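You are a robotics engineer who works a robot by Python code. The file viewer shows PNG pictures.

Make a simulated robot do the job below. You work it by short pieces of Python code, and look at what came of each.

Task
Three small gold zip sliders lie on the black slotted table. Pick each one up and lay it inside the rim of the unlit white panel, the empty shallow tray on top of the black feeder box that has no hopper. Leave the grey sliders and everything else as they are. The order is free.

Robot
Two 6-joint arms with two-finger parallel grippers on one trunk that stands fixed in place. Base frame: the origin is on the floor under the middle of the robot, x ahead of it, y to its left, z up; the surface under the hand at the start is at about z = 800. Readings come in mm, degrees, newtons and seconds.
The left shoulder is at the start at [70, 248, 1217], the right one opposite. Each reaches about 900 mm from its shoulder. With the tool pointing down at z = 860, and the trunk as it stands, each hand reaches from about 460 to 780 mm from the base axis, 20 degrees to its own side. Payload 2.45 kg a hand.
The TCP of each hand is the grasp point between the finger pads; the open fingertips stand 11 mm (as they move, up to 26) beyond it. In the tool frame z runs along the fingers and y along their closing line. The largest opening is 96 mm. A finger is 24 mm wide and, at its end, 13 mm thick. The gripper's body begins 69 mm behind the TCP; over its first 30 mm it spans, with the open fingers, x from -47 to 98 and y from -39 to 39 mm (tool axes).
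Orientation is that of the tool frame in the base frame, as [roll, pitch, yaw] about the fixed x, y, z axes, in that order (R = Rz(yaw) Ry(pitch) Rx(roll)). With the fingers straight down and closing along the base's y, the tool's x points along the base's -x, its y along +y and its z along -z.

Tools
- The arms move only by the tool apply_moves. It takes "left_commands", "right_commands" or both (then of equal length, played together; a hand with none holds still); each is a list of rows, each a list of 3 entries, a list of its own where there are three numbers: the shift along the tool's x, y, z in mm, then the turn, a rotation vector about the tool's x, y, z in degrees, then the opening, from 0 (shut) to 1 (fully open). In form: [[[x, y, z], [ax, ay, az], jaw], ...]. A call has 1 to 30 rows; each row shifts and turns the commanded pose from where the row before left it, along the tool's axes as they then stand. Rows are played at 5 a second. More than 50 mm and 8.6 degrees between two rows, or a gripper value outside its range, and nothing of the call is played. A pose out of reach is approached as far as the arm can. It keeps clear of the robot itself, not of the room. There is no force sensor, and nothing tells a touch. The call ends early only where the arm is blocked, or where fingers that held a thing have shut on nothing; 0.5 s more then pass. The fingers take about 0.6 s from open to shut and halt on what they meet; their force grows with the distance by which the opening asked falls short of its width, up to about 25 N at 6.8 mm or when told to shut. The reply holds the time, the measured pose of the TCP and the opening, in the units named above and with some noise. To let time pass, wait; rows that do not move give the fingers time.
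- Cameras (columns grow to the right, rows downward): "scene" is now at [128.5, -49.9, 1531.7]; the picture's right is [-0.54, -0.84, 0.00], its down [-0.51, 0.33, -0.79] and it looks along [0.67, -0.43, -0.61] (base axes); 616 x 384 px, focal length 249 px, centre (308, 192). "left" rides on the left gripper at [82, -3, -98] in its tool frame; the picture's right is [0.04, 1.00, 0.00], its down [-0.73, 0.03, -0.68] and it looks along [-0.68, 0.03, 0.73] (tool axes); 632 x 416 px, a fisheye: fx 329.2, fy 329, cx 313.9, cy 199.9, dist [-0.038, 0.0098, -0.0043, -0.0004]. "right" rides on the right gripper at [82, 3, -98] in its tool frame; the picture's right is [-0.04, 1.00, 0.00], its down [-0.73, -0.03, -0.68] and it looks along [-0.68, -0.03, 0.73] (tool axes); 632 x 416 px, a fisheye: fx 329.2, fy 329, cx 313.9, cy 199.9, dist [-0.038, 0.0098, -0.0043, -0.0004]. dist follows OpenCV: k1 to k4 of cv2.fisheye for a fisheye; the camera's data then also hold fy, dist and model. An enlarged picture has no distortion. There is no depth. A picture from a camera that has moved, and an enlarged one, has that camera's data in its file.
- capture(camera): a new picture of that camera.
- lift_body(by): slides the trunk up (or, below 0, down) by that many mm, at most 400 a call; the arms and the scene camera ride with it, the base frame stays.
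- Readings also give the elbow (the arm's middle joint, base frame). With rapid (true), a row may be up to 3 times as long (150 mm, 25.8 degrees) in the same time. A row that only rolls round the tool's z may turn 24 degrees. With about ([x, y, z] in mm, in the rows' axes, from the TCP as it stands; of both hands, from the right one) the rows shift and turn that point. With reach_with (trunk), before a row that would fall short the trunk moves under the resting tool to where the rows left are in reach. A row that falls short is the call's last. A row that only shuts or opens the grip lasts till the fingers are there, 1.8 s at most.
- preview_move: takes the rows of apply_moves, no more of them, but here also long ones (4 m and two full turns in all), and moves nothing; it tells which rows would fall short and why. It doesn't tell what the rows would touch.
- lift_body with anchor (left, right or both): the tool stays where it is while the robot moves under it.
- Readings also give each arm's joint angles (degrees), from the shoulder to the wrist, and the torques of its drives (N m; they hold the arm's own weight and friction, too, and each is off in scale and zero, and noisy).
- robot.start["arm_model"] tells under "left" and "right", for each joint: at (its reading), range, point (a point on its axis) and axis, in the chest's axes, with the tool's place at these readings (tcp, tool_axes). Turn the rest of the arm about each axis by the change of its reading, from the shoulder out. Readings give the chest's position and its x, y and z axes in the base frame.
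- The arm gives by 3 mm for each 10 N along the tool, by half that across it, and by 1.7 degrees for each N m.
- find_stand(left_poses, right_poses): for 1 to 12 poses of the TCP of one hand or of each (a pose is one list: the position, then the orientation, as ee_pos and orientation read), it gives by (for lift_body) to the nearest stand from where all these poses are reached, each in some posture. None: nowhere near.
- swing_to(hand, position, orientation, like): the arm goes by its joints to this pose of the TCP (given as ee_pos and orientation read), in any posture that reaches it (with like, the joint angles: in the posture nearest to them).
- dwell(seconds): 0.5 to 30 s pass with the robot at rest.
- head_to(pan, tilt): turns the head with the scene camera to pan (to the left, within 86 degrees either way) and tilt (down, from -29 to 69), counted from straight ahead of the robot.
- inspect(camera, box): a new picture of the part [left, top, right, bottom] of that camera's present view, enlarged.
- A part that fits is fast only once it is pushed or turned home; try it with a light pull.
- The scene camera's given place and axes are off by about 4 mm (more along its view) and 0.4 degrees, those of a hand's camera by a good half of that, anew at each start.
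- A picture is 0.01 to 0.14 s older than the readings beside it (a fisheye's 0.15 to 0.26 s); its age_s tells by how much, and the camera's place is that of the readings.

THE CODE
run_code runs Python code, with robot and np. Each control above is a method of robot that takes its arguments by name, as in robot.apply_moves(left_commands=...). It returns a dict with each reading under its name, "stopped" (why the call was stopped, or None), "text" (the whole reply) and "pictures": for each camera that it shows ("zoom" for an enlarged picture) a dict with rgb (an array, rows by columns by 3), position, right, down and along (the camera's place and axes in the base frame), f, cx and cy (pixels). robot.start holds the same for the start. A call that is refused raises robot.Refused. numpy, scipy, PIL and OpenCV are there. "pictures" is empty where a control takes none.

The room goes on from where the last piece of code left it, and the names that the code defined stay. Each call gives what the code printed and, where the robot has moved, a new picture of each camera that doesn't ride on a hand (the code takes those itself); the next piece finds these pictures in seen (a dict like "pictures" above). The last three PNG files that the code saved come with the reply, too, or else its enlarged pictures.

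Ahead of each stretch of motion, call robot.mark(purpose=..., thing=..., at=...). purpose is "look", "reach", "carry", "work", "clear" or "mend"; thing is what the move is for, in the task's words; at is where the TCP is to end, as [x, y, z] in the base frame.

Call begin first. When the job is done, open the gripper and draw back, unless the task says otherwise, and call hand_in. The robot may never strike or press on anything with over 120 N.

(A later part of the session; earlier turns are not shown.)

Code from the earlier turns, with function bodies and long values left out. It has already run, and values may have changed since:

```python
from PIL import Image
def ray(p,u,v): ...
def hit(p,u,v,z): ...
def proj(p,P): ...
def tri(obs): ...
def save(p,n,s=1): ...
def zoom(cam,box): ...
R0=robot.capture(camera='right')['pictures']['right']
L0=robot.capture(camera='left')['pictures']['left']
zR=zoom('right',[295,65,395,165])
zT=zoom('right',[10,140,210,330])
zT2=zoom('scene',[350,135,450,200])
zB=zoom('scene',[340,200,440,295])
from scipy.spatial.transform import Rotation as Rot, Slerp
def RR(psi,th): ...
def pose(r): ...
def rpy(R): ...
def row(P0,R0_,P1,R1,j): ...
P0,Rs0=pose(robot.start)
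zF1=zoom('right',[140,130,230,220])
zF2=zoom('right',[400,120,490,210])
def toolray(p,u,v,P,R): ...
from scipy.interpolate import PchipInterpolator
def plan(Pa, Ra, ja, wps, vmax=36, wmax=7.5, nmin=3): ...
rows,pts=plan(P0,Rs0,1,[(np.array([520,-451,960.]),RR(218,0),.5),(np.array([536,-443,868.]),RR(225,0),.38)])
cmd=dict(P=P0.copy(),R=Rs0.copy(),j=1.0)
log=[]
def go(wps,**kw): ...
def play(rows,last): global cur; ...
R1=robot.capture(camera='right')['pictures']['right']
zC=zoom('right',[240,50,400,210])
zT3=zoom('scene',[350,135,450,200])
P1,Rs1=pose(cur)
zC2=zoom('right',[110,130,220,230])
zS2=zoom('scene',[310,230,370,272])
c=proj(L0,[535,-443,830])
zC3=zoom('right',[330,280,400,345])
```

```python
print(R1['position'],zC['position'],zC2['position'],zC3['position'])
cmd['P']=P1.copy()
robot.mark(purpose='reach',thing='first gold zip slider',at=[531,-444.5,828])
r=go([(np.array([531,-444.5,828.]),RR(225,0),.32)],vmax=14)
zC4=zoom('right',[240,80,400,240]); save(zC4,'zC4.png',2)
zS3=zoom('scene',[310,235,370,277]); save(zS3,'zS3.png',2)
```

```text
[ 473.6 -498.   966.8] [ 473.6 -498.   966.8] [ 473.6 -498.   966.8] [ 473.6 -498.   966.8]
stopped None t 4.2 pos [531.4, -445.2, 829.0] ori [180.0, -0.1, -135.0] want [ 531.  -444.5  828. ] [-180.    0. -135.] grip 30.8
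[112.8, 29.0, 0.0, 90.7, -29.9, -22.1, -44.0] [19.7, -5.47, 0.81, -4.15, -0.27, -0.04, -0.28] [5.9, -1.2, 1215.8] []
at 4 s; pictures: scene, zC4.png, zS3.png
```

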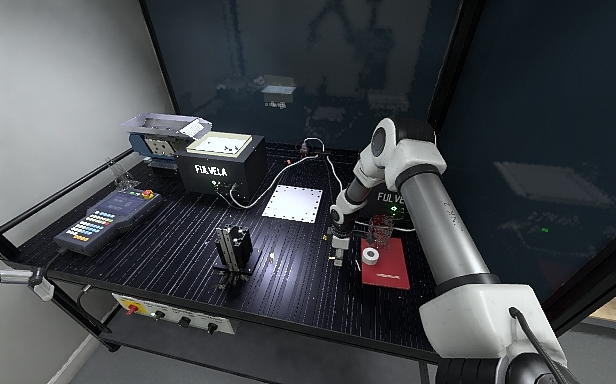

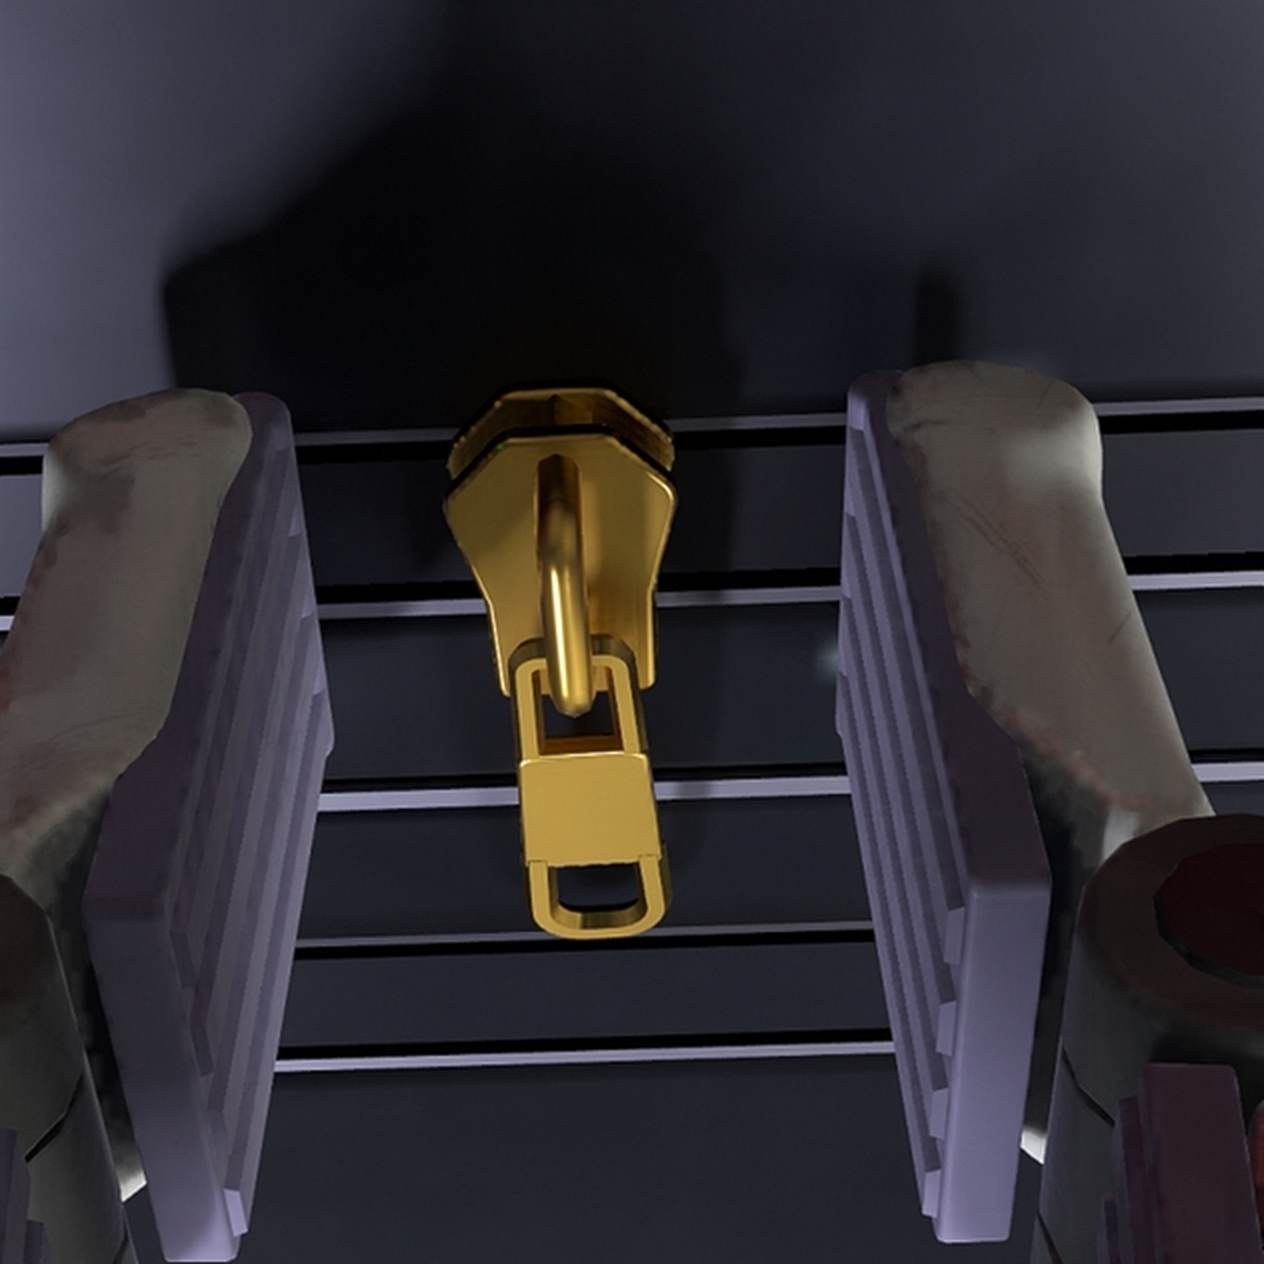

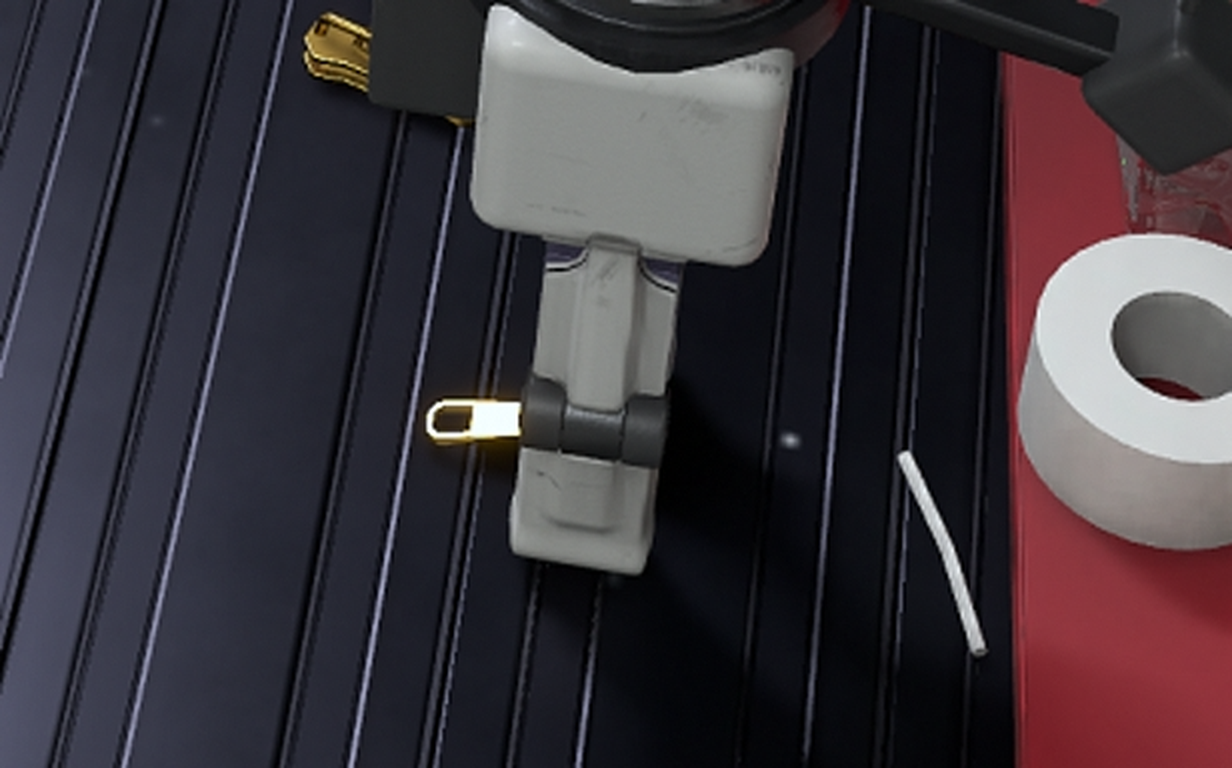

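```python
P2,Rs2=pose(cur)
h=RR(225,0)[:,0]
for z in (796,798,800,802):
    print(z,[round(float((hit(zC,400,a/2,z)-hit(zC4,400,b/2,z))@h),2) for a,b in [(352,419),(510,595),(690,786),(828,930),(946,1049)]])
for n,a,b,c in [('plate1',(550,648),(745,373),(523,759)),('plate2',(655,644),(789,324),(646,755)),('shL',(492,415),(621,289),(446,505)),('shR',(681,408),(712,205),(676,497))]:
    print(n,tri([(zC,a[0]/2,a[1]/2),(zC4,c[0]/2,c[1]/2)]),tri([(zR,b[0]/2,b[1]/2),(zC4,c[0]/2,c[1]/2)]))
print(tri([(zC4,832/2,660/2),(zR,432,104)]),tri([(zC4,832/2,660/2),(zC,823/2,286)]))
for uv in [(286,400),(333,745),(851,380),(835,725)]:
    o,d=toolray(zC4,uv[0]/2,uv[1]/2,P2,Rs2); X=o+d*((12 if uv[1]<700 else -12)-o[0])/d[0]; print(o,X,P2+Rs2@X)
```

```text
796 [-0.22, -0.15, -0.55, -0.91, -1.52]
798 [-0.54, -0.52, -0.97, -1.37, -2.02]
800 [-0.85, -0.88, -1.38, -1.83, -2.53]
802 [-1.17, -1.24, -1.8, -2.3, -3.03]
plate1 (array([ 545.55, -436.75,  801.37]), [0.6368053145449566, 0.636805314544924]) (array([ 546.89, -437.06,  800.84]), [0.5672757365796982, 0.5672757365797253])
plate2 (array([ 539.81, -430.93,  801.26]), [0.8036047507940683, 0.803604750794144]) (array([ 540.16, -432.42,  802.81]), [0.5954998147891453, 0.5954998147892512])
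shL (array([ 533.77, -453.26,  802.51]), [0.7175583343214978, 0.7175583343215602]) (array([ 537.3 , -452.05,  797.6 ]), [0.5791438875845706, 0.5791438875846656])
shR (array([ 524.46, -443.13,  801.42]), [0.8396367009065693, 0.8396367009064087]) (array([ 527.72, -441.66,  797.03]), [0.7345018309885528, 0.7345018309884821])
(array([ 531.08, -423.07,  792.6 ]), [0.2620702676006434, 0.2620702676007457]) (array([ 529.33, -422.73,  793.63]), [1.3915340318630431, 1.3915340318628158])
[ 81.13   2.76 -96.16] [ 12.   -16.51  25.46] [ 534.56 -465.39  803.56]
[ 81.13   2.76 -96.16] [-12.   -16.41  24.58] [ 551.46 -448.35  804.4 ]
[ 81.13   2.76 -96.16] [12.   15.43 25.43] [ 511.98 -442.81  803.59]
[ 81.13   2.76 -96.16] [-12.    15.26  24.97] [ 529.06 -425.95  804.  ]
at 4 s; pictures: none, as the robot has not moved
```

```python
def prof(p,A,B,z,n=1500,w=1.0):
    from scipy.ndimage import map_coordinates
    g=p['rgb'].astype(float).mean(2); A=np.array(A,float);B=np.array(B,float)
    t=np.linspace(0,1,n); d=(B-A)/np.linalg.norm(B-A); nrm=np.array([-d[1],d[0]]); out=0
    for k in (-w,0,w):
        uv=np.array([proj(p,[*(A+(B-A)*s+k*nrm),z]) for s in t])
        out=out+map_coordinates(g,[uv[:,1]-.5,uv[:,0]-.5],order=1,cval=0)
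    return t*np.linalg.norm(B-A),out/3
from scipy.signal import find_peaks
c=np.array([531,-444.5])+np.array([-.707,.707])*9
for n,p_ in [('zR',zR),('zC',zC),('zC4',zC4)]:
    s,g=prof(p_,c+h[:2]*50,c-h[:2]*100,800)
    pk,_=find_peaks(-g,prominence=15); print(n,p_['position'][2],'dark',s[pk]); pk,_=find_peaks(g,prominence=15); print('   bright',s[pk])
```

```text
zR 1233.2 dark [ 44.63  46.73  56.94  58.74  72.05  74.35  87.46  97.46  99.47 127.89
 137.99 140.19]
   bright [ 35.82  45.53  55.54  57.84  70.35  72.95  86.16  88.26  98.47 126.88
 128.99 139.19 141.89]
zC 966.8 dark [ 42.73  44.93  55.14  56.64  69.95  72.65  85.46  96.16  97.97 126.68]
   bright [ 19.61  43.63  53.74  56.24  68.85  71.15  84.76  94.86  96.86 125.78
 127.79]
zC4 925.3 dark [41.73 43.43 53.24 55.34 68.15 70.85 83.26 93.06 95.46]
   bright [ 18.01  42.53  44.23  54.94  67.65  69.35  82.56  92.36  94.36 118.48]
at 4 s; pictures: none, as the robot has not moved
```

```python
def hitx(p,u,v,n,c):
    d=ray(p,u,v);o=np.array(p['position']);n=np.array(n,float);return o+d*(c-o@n)/(d@n)
for uv in [(637,695),(690,545),(352,740),(323,703),(735,500)]:
    print(uv,hitx(zT2,uv[0]/2,uv[1]/2,[1,0,0],426))
a=hitx(zT2,637/2,695/2,[1,0,0],426); print('other corner',hit(zT2,556/2,645/2,a[2]))
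yv=RR(225,0)[:,1]
s2=hit(zS2,518/2,610/2,800); print('s2',s2)
for uv in [(520,558),(580,568),(635,574)]:
    print([hitx(zS3,uv[0]/2,uv[1]/2,yv,s2@yv+o) for o in (11,13)])
print('slider width',np.linalg.norm(hit(zR,621/2,289/2,806)-hit(zR,712/2,205/2,806)))
zS4=zoom('scene',[328,250,350,270]); save(zS4,'zS4.png',1.5)
im=Image.fromarray((255*(zC4['rgb']/255.)**0.5).astype('uint8')).resize((1264,1264),Image.LANCZOS); im.save('zC4b.png')
im=Image.fromarray((255*(zS3['rgb']/255.)**0.5).astype('uint8')).crop((200,150,420,340)).resize((1100,950),Image.LANCZOS); im.save('zS3b.png')
```

```text
(637, 695) [ 426.   -534.85 1132.99]
(690, 545) [ 426.   -538.33 1172.03]
(352, 740) [ 426.   -440.46 1161.39]
(323, 703) [ 426.   -429.14 1175.64]
(735, 500) [ 426.   -550.11 1179.27]
other corner [ 448.39 -534.13 1132.99]
s2 [ 533.81 -424.31  800.  ]
[array([ 524.97, -417.6 ,  802.99]), array([ 523.5 , -416.23,  805.69])]
[array([ 516.9 , -425.66,  803.18]), array([ 515.47, -424.27,  805.88])]
[array([ 509.6 , -432.96,  804.3 ]), array([ 508.19, -431.54,  807.  ])]
slider width 13.919598599882113
at 4 s; pictures: zS4.png, zC4b.png, zS3b.png
```

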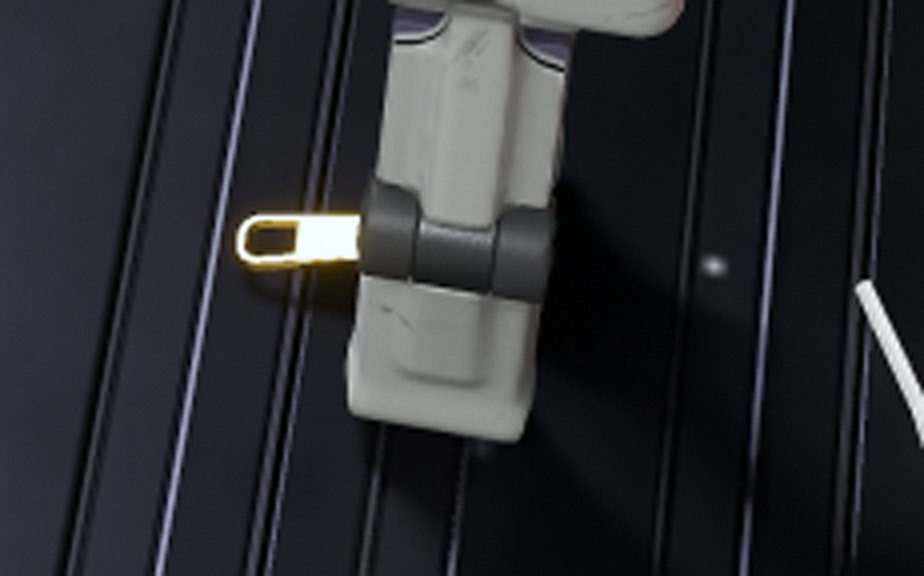

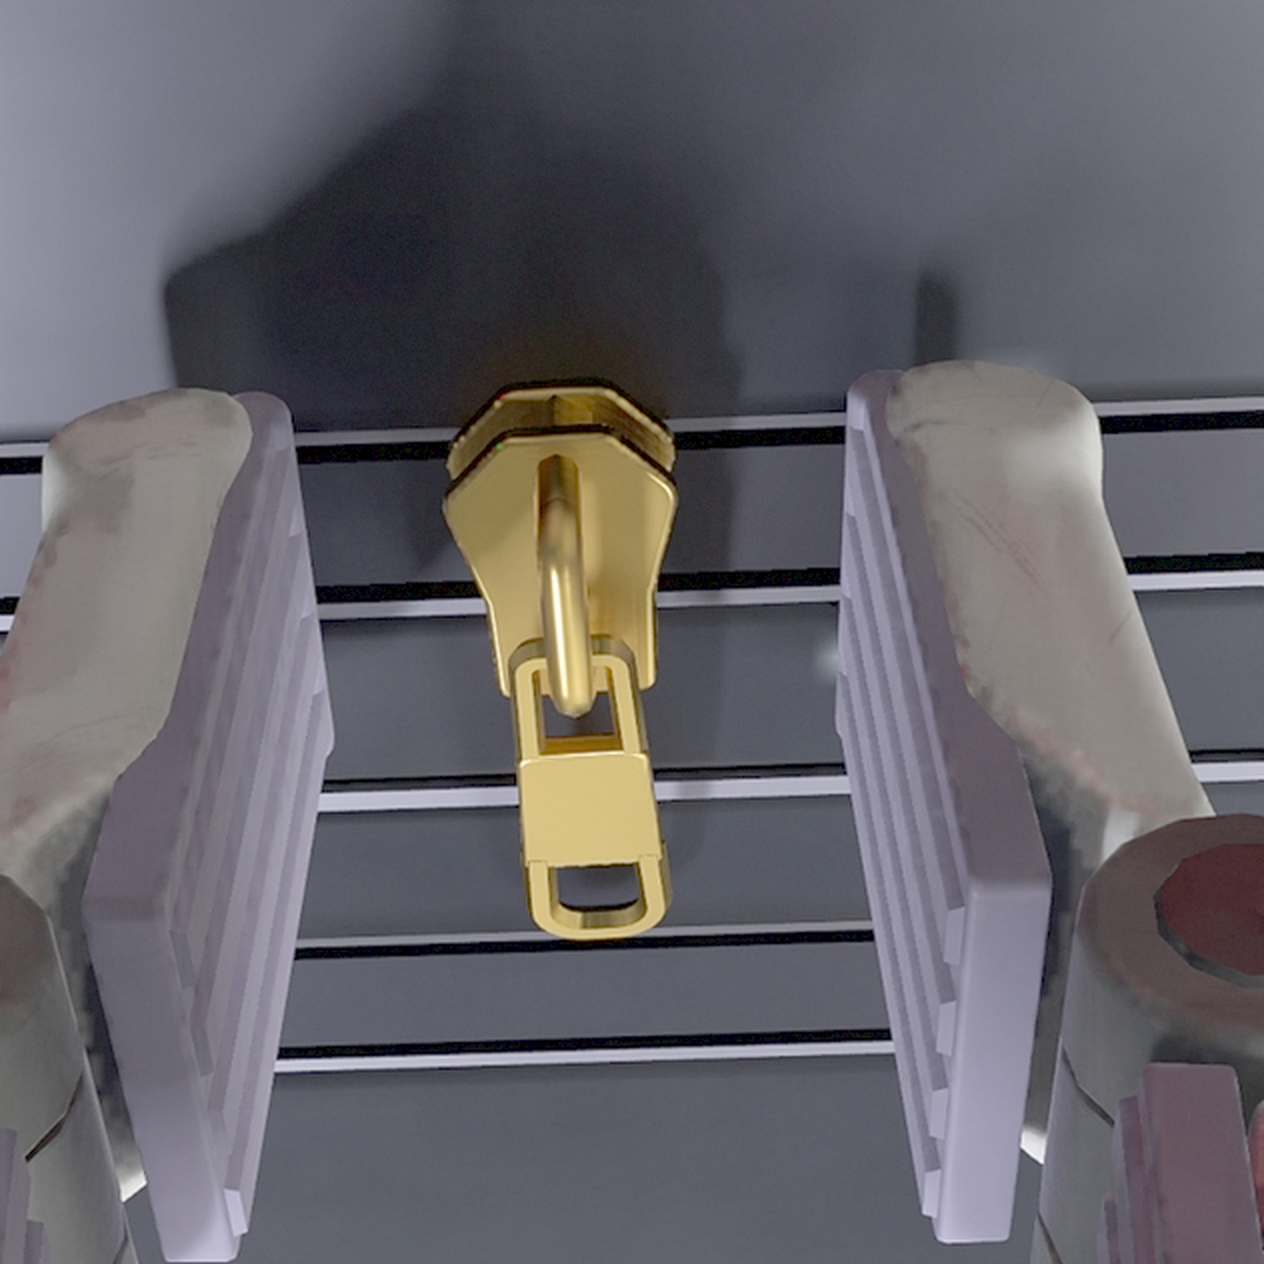

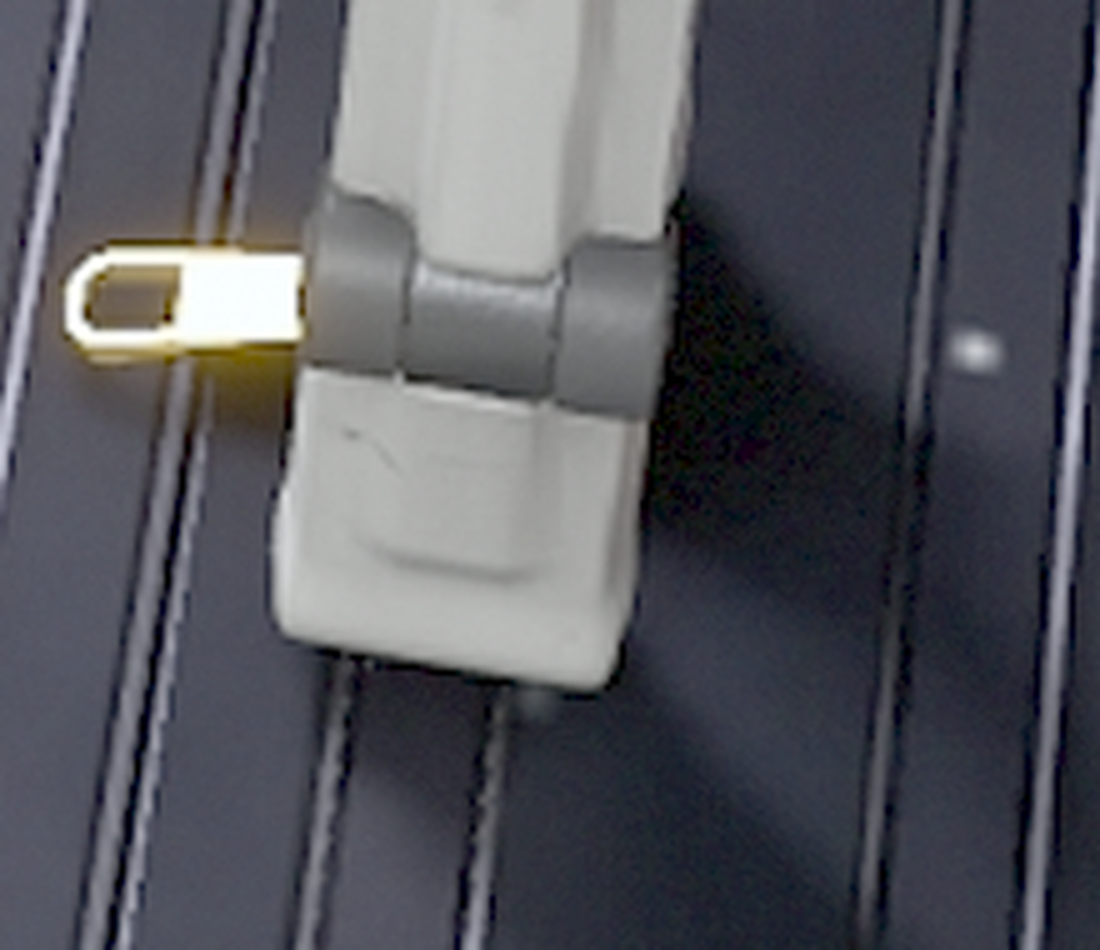

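```python
robot.mark(purpose='reach',thing='first gold zip slider',at=[531,-444.5,824.5])
r=play([[[0,0,3.5],[0,0,0],.32],[[0,0,0],[0,0,0],0.0]],(np.array([531,-444.5,824.5]),RR(225,0),0.0))
zC5=zoom('right',[240,80,400,240]); save(zC5,'zC5.png',2); print(zC5['position'])
zS5=zoom('scene',[310,235,370,277])
im=Image.fromarray((255*(zS5['rgb']/255.)**0.5).astype('uint8')).crop((200,150,420,340)).resize((1100,950),Image.LANCZOS); im.save('zS5b.png')
```

```text
stopped None t 5.0 pos [533.5, -447.1, 825.9] ori [180.0, 0.0, -135.0] want [ 531.  -444.5  824.5] [-180.    0. -135.] grip 14.1
[112.4, 29.0, 0.0, 90.3, -29.3, -22.0, -44.7] [17.75, -4.33, 0.59, -3.31, -0.11, -0.35, -0.28] [5.6, -1.0, 1215.8] []
[ 471.  -501.3  924.7]
at 5 s; pictures: scene, zC5.png, zS5b.png
```

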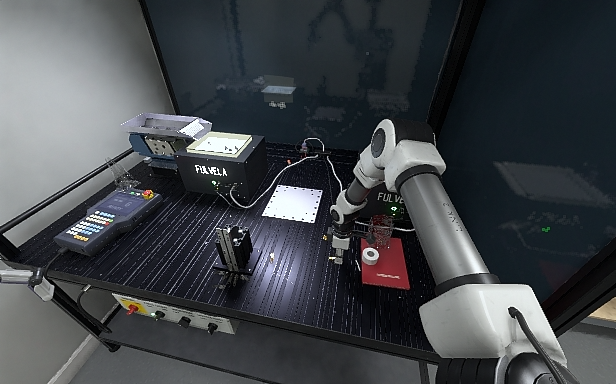

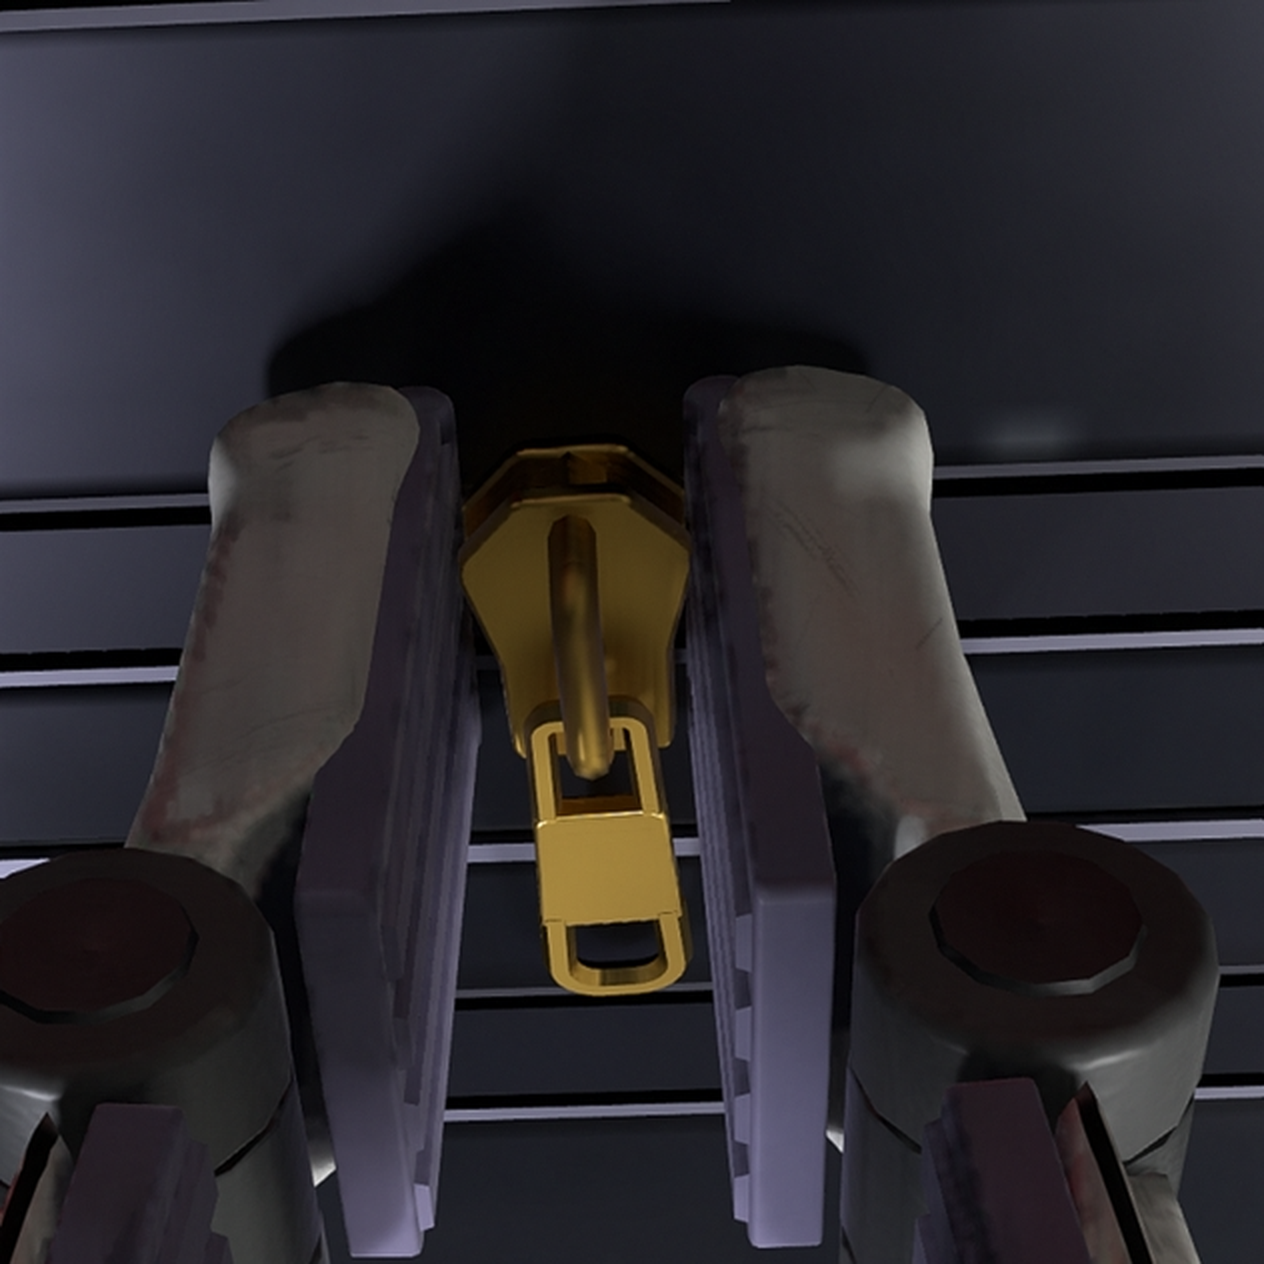

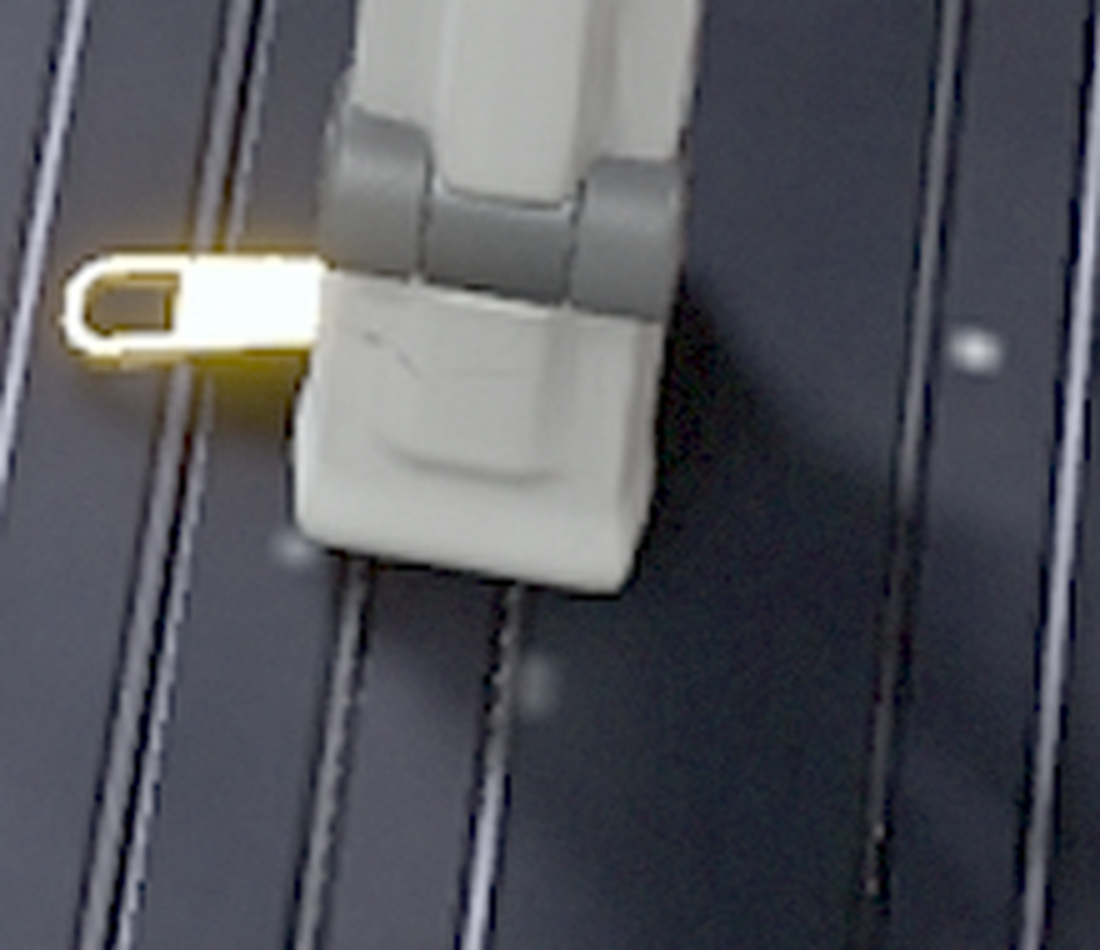

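```python
print('bag',tri([(zB,645/2,132/2),(R0,340/2,224/2)]),tri([(zB,470/2,130/2),(R0,440/2,280/2)]))
S=np.array([69,-248,0.]); er=np.array([np.cos(np.radians(-44.5)),np.sin(np.radians(-44.5)),0]); el=np.array([-er[1],er[0],0])
def trayP(d,l,z,th,psi=135.5):
    R=RR(psi,th); return S+d*er+l*el+np.array([0,0,z])-26*R[:,2],R
def dl(X): X=np.array(X); return np.array([(X-S)@er,(X-S)@el,X[2]])
Ph,Rh=trayP(772,-50,1030,26)
wps=[(np.array([535,-452,890.]),RR(220,1),0),(np.array([552,-560,1030.]),RR(180,11),0),(np.array([570,-720,1075.]),RR(150,21),0),(Ph,Rh,0)]
rows,pts=plan(cmd['P'],cmd['R'],0,wps,vmax=38)
print(len(rows)); print(np.hstack([pts,[dl(p_) for p_ in pts]])); print(robot.preview_move(right_commands=rows)['text'])
```

```text
bag (array([ 499.69, -649.88,  934.95]), [2.715641991176529, 2.7156419911767182]) (array([ 558.99, -610.26,  908.11]), [3.703666760429521, 3.703666760429378])
15
[[ 531.81 -445.15  839.88  468.28  183.77  839.88]
 [ 533.75 -448.92  872.87  472.31  182.44  872.87]
 [ 536.55 -456.97  908.37  479.95  178.66  908.37]
 [ 539.61 -472.05  941.56  492.71  170.05  941.56]
 [ 542.91 -493.16  972.36  509.85  157.31  972.36]
 [ 546.41 -518.44  999.42  530.07  141.73  999.42]
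 [ 550.11 -546.05 1021.41  552.06  124.63 1021.41]
 [ 554.09 -575.58 1038.01  575.6   106.36 1038.01]
 [ 558.78 -612.8  1053.41  605.03   83.1  1053.41]
 [ 563.66 -655.07 1066.17  638.14   56.37 1066.17]
 [ 568.08 -698.27 1073.84  671.57   28.65 1073.84]
 [ 571.51 -739.   1074.04  702.56    2.   1074.04]
 [ 574.33 -779.34 1066.3   732.85  -24.79 1066.3 ]
 [ 575.89 -805.84 1057.64  752.53  -42.6  1057.64]
 [ 576.45 -816.78 1053.37  760.6   -50.   1053.37]]
every row is in reach
at 5 s; pictures: scene
```

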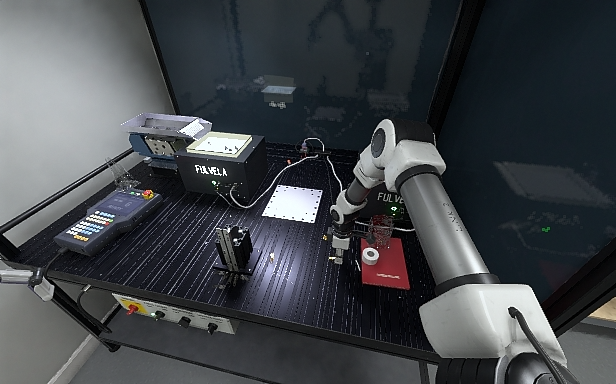

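```python
robot.mark(purpose='carry',thing='first gold zip slider, to the unlit white panel',at=trayP(772,-50,975,26)[0].round().tolist())
r=play(rows,wps[-1])
R2=robot.capture(camera='right')['pictures']['right']; save(R2,'R2.png',2); print(R2['position'])
zT4=zoom('scene',[350,135,450,200]); save(zT4,'zT4.png',2)
zC6=zoom('right',[240,80,400,240]); save(zC6,'zC6.png',1)
```

```text
stopped None t 9.3 pos [579.7, -816.0, 1053.4] ori [179.9, 26.1, 135.7] want [ 576.45 -816.78 1053.37] [-180.    26.   135.5] grip 14.1
[121.5, 52.3, 0.0, 40.2, -28.6, -45.9, 6.4] [16.18, -14.17, 0.65, -9.66, -0.2, 0.57, -0.36] [4.0, -2.4, 1215.6] []
[ 497.7 -731.2 1103.8]
at 9 s; pictures: scene, R2.png, zT4.png, zC6.png
```

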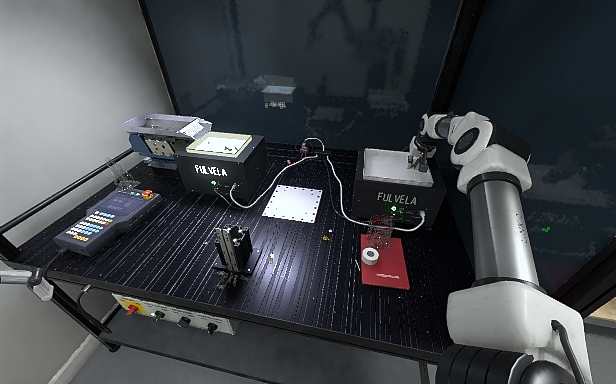

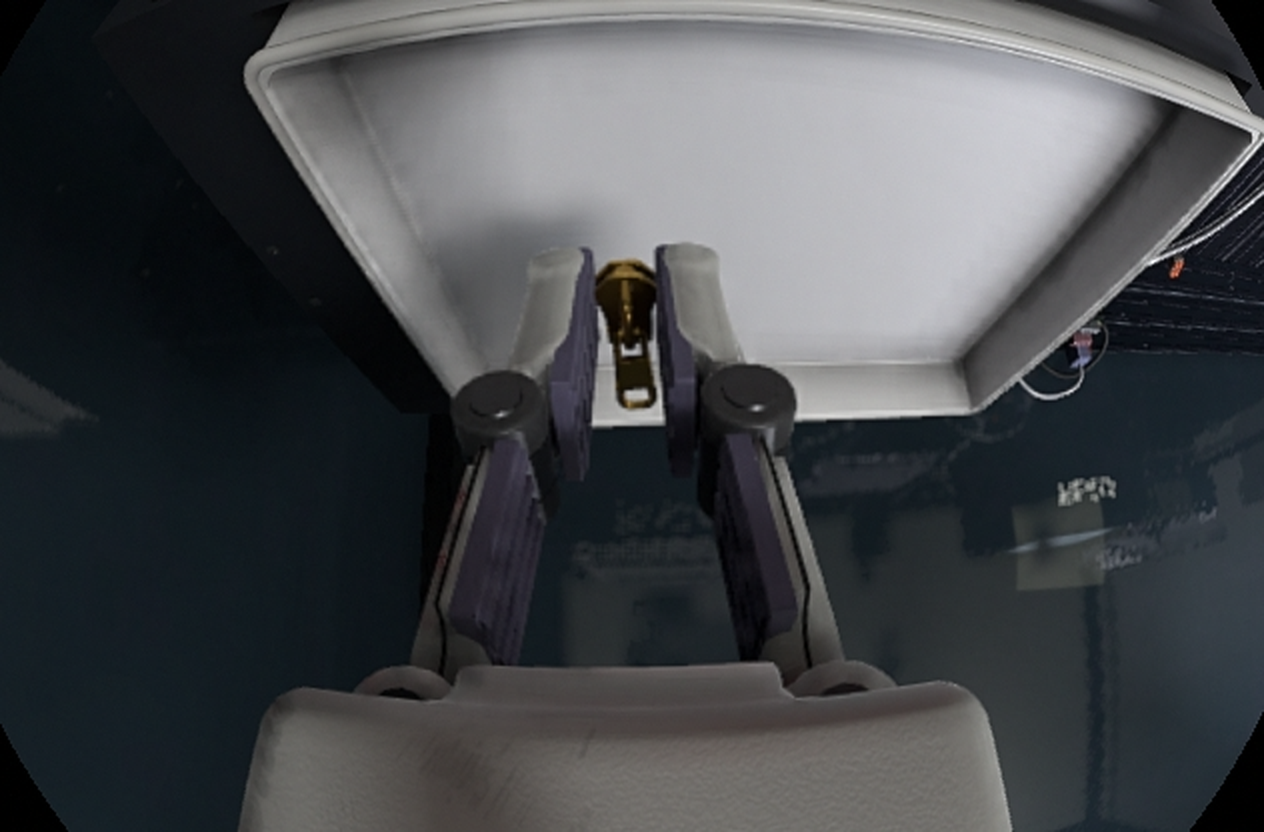

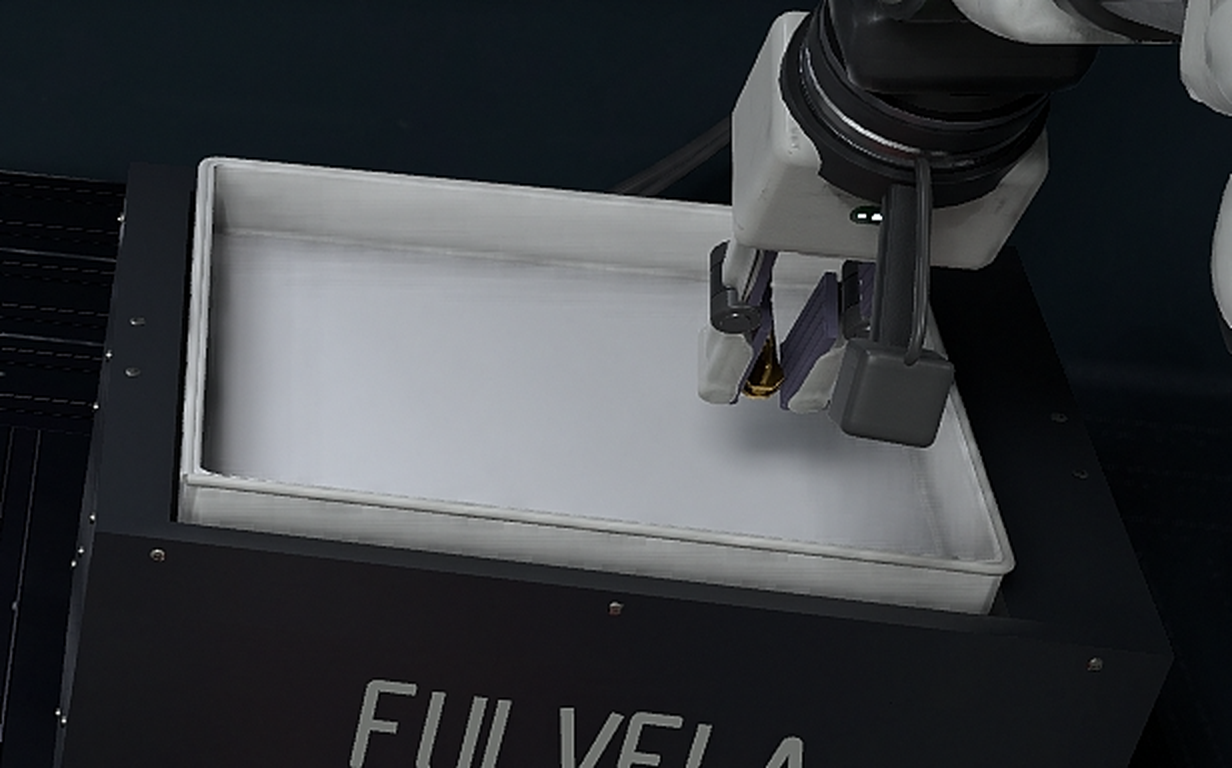

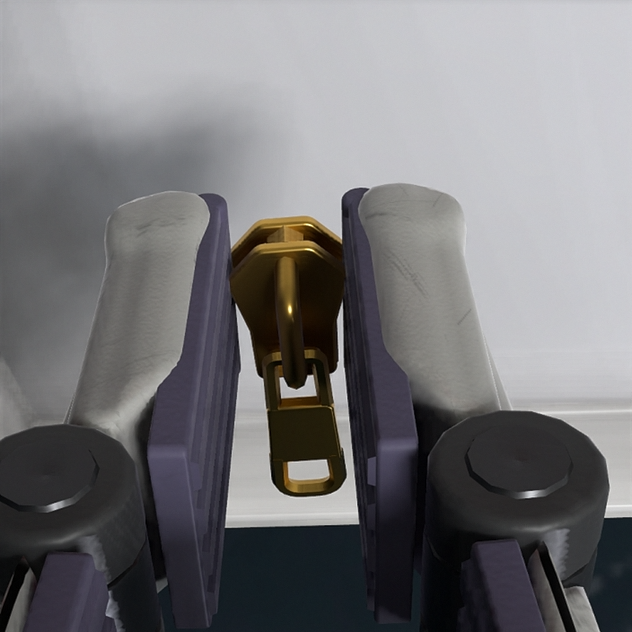

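```python
def T(*o):
    X,e=tri([(p,u/2,v/2) for p,u,v in o]); return dl(X),np.round(e,1)
print('FR',T((R2,270,75),(zT4,998,558)),T((R2,270,75),(zT,320,292)))
print('FL',T((R2,1254,135),(zT4,203,468)),T((R2,1254,135),(zT,1172,652)))
print('BL',T((R2,972,412),(zT4,212,164)),T((R2,972,412),(zT,962,843)))
print('BLfloor',T((R2,962,362),(zT4,218,232)))
print('screws',T((R2,272,250),(zT4,1080,473)),T((R2,272,250),(zT,156,343)),T((R2,316,301),(zT4,1058,417)),T((R2,316,301),(zT,159,408)))
zT5=zoom('right',[420,120,560,230]); save(zT5,'zT5.png',2)
zT6=zoom('right',[110,10,310,210]); save(zT6,'zT6.png',2)
zT7=zoom('scene',[356,143,396,183]); save(zT7,'zT7.png',2)
```

```text
FR (array([ 706.16, -106.63, 1018.35]), array([0.2, 0.2])) (array([ 712.01, -113.99, 1011.64]), array([2.2, 2.2]))
FL (array([ 720.25,  127.66, 1005.94]), array([4.1, 4.1])) (array([ 717.73,  124.  , 1006.61]), array([2.4, 2.4]))
BL (array([ 944.18,  129.68, 1002.11]), array([1.7, 1.7])) (array([ 930.64,  121.93, 1007.02]), array([1.9, 1.9]))
BLfloor (array([934.25, 123.88, 978.19]), array([2.3, 2.3]))
screws (array([ 775.16, -146.07, 1007.78]), array([1.7, 1.7])) (array([ 792.89, -160.45,  994.69]), array([2.1, 2.1])) (array([ 804.36, -144.7 , 1009.34]), array([2.6, 2.6])) (array([ 831.57, -162.8 ,  992.17]), array([2.3, 2.3]))
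at 9 s; pictures: zT5.png, zT6.png, zT7.png
```

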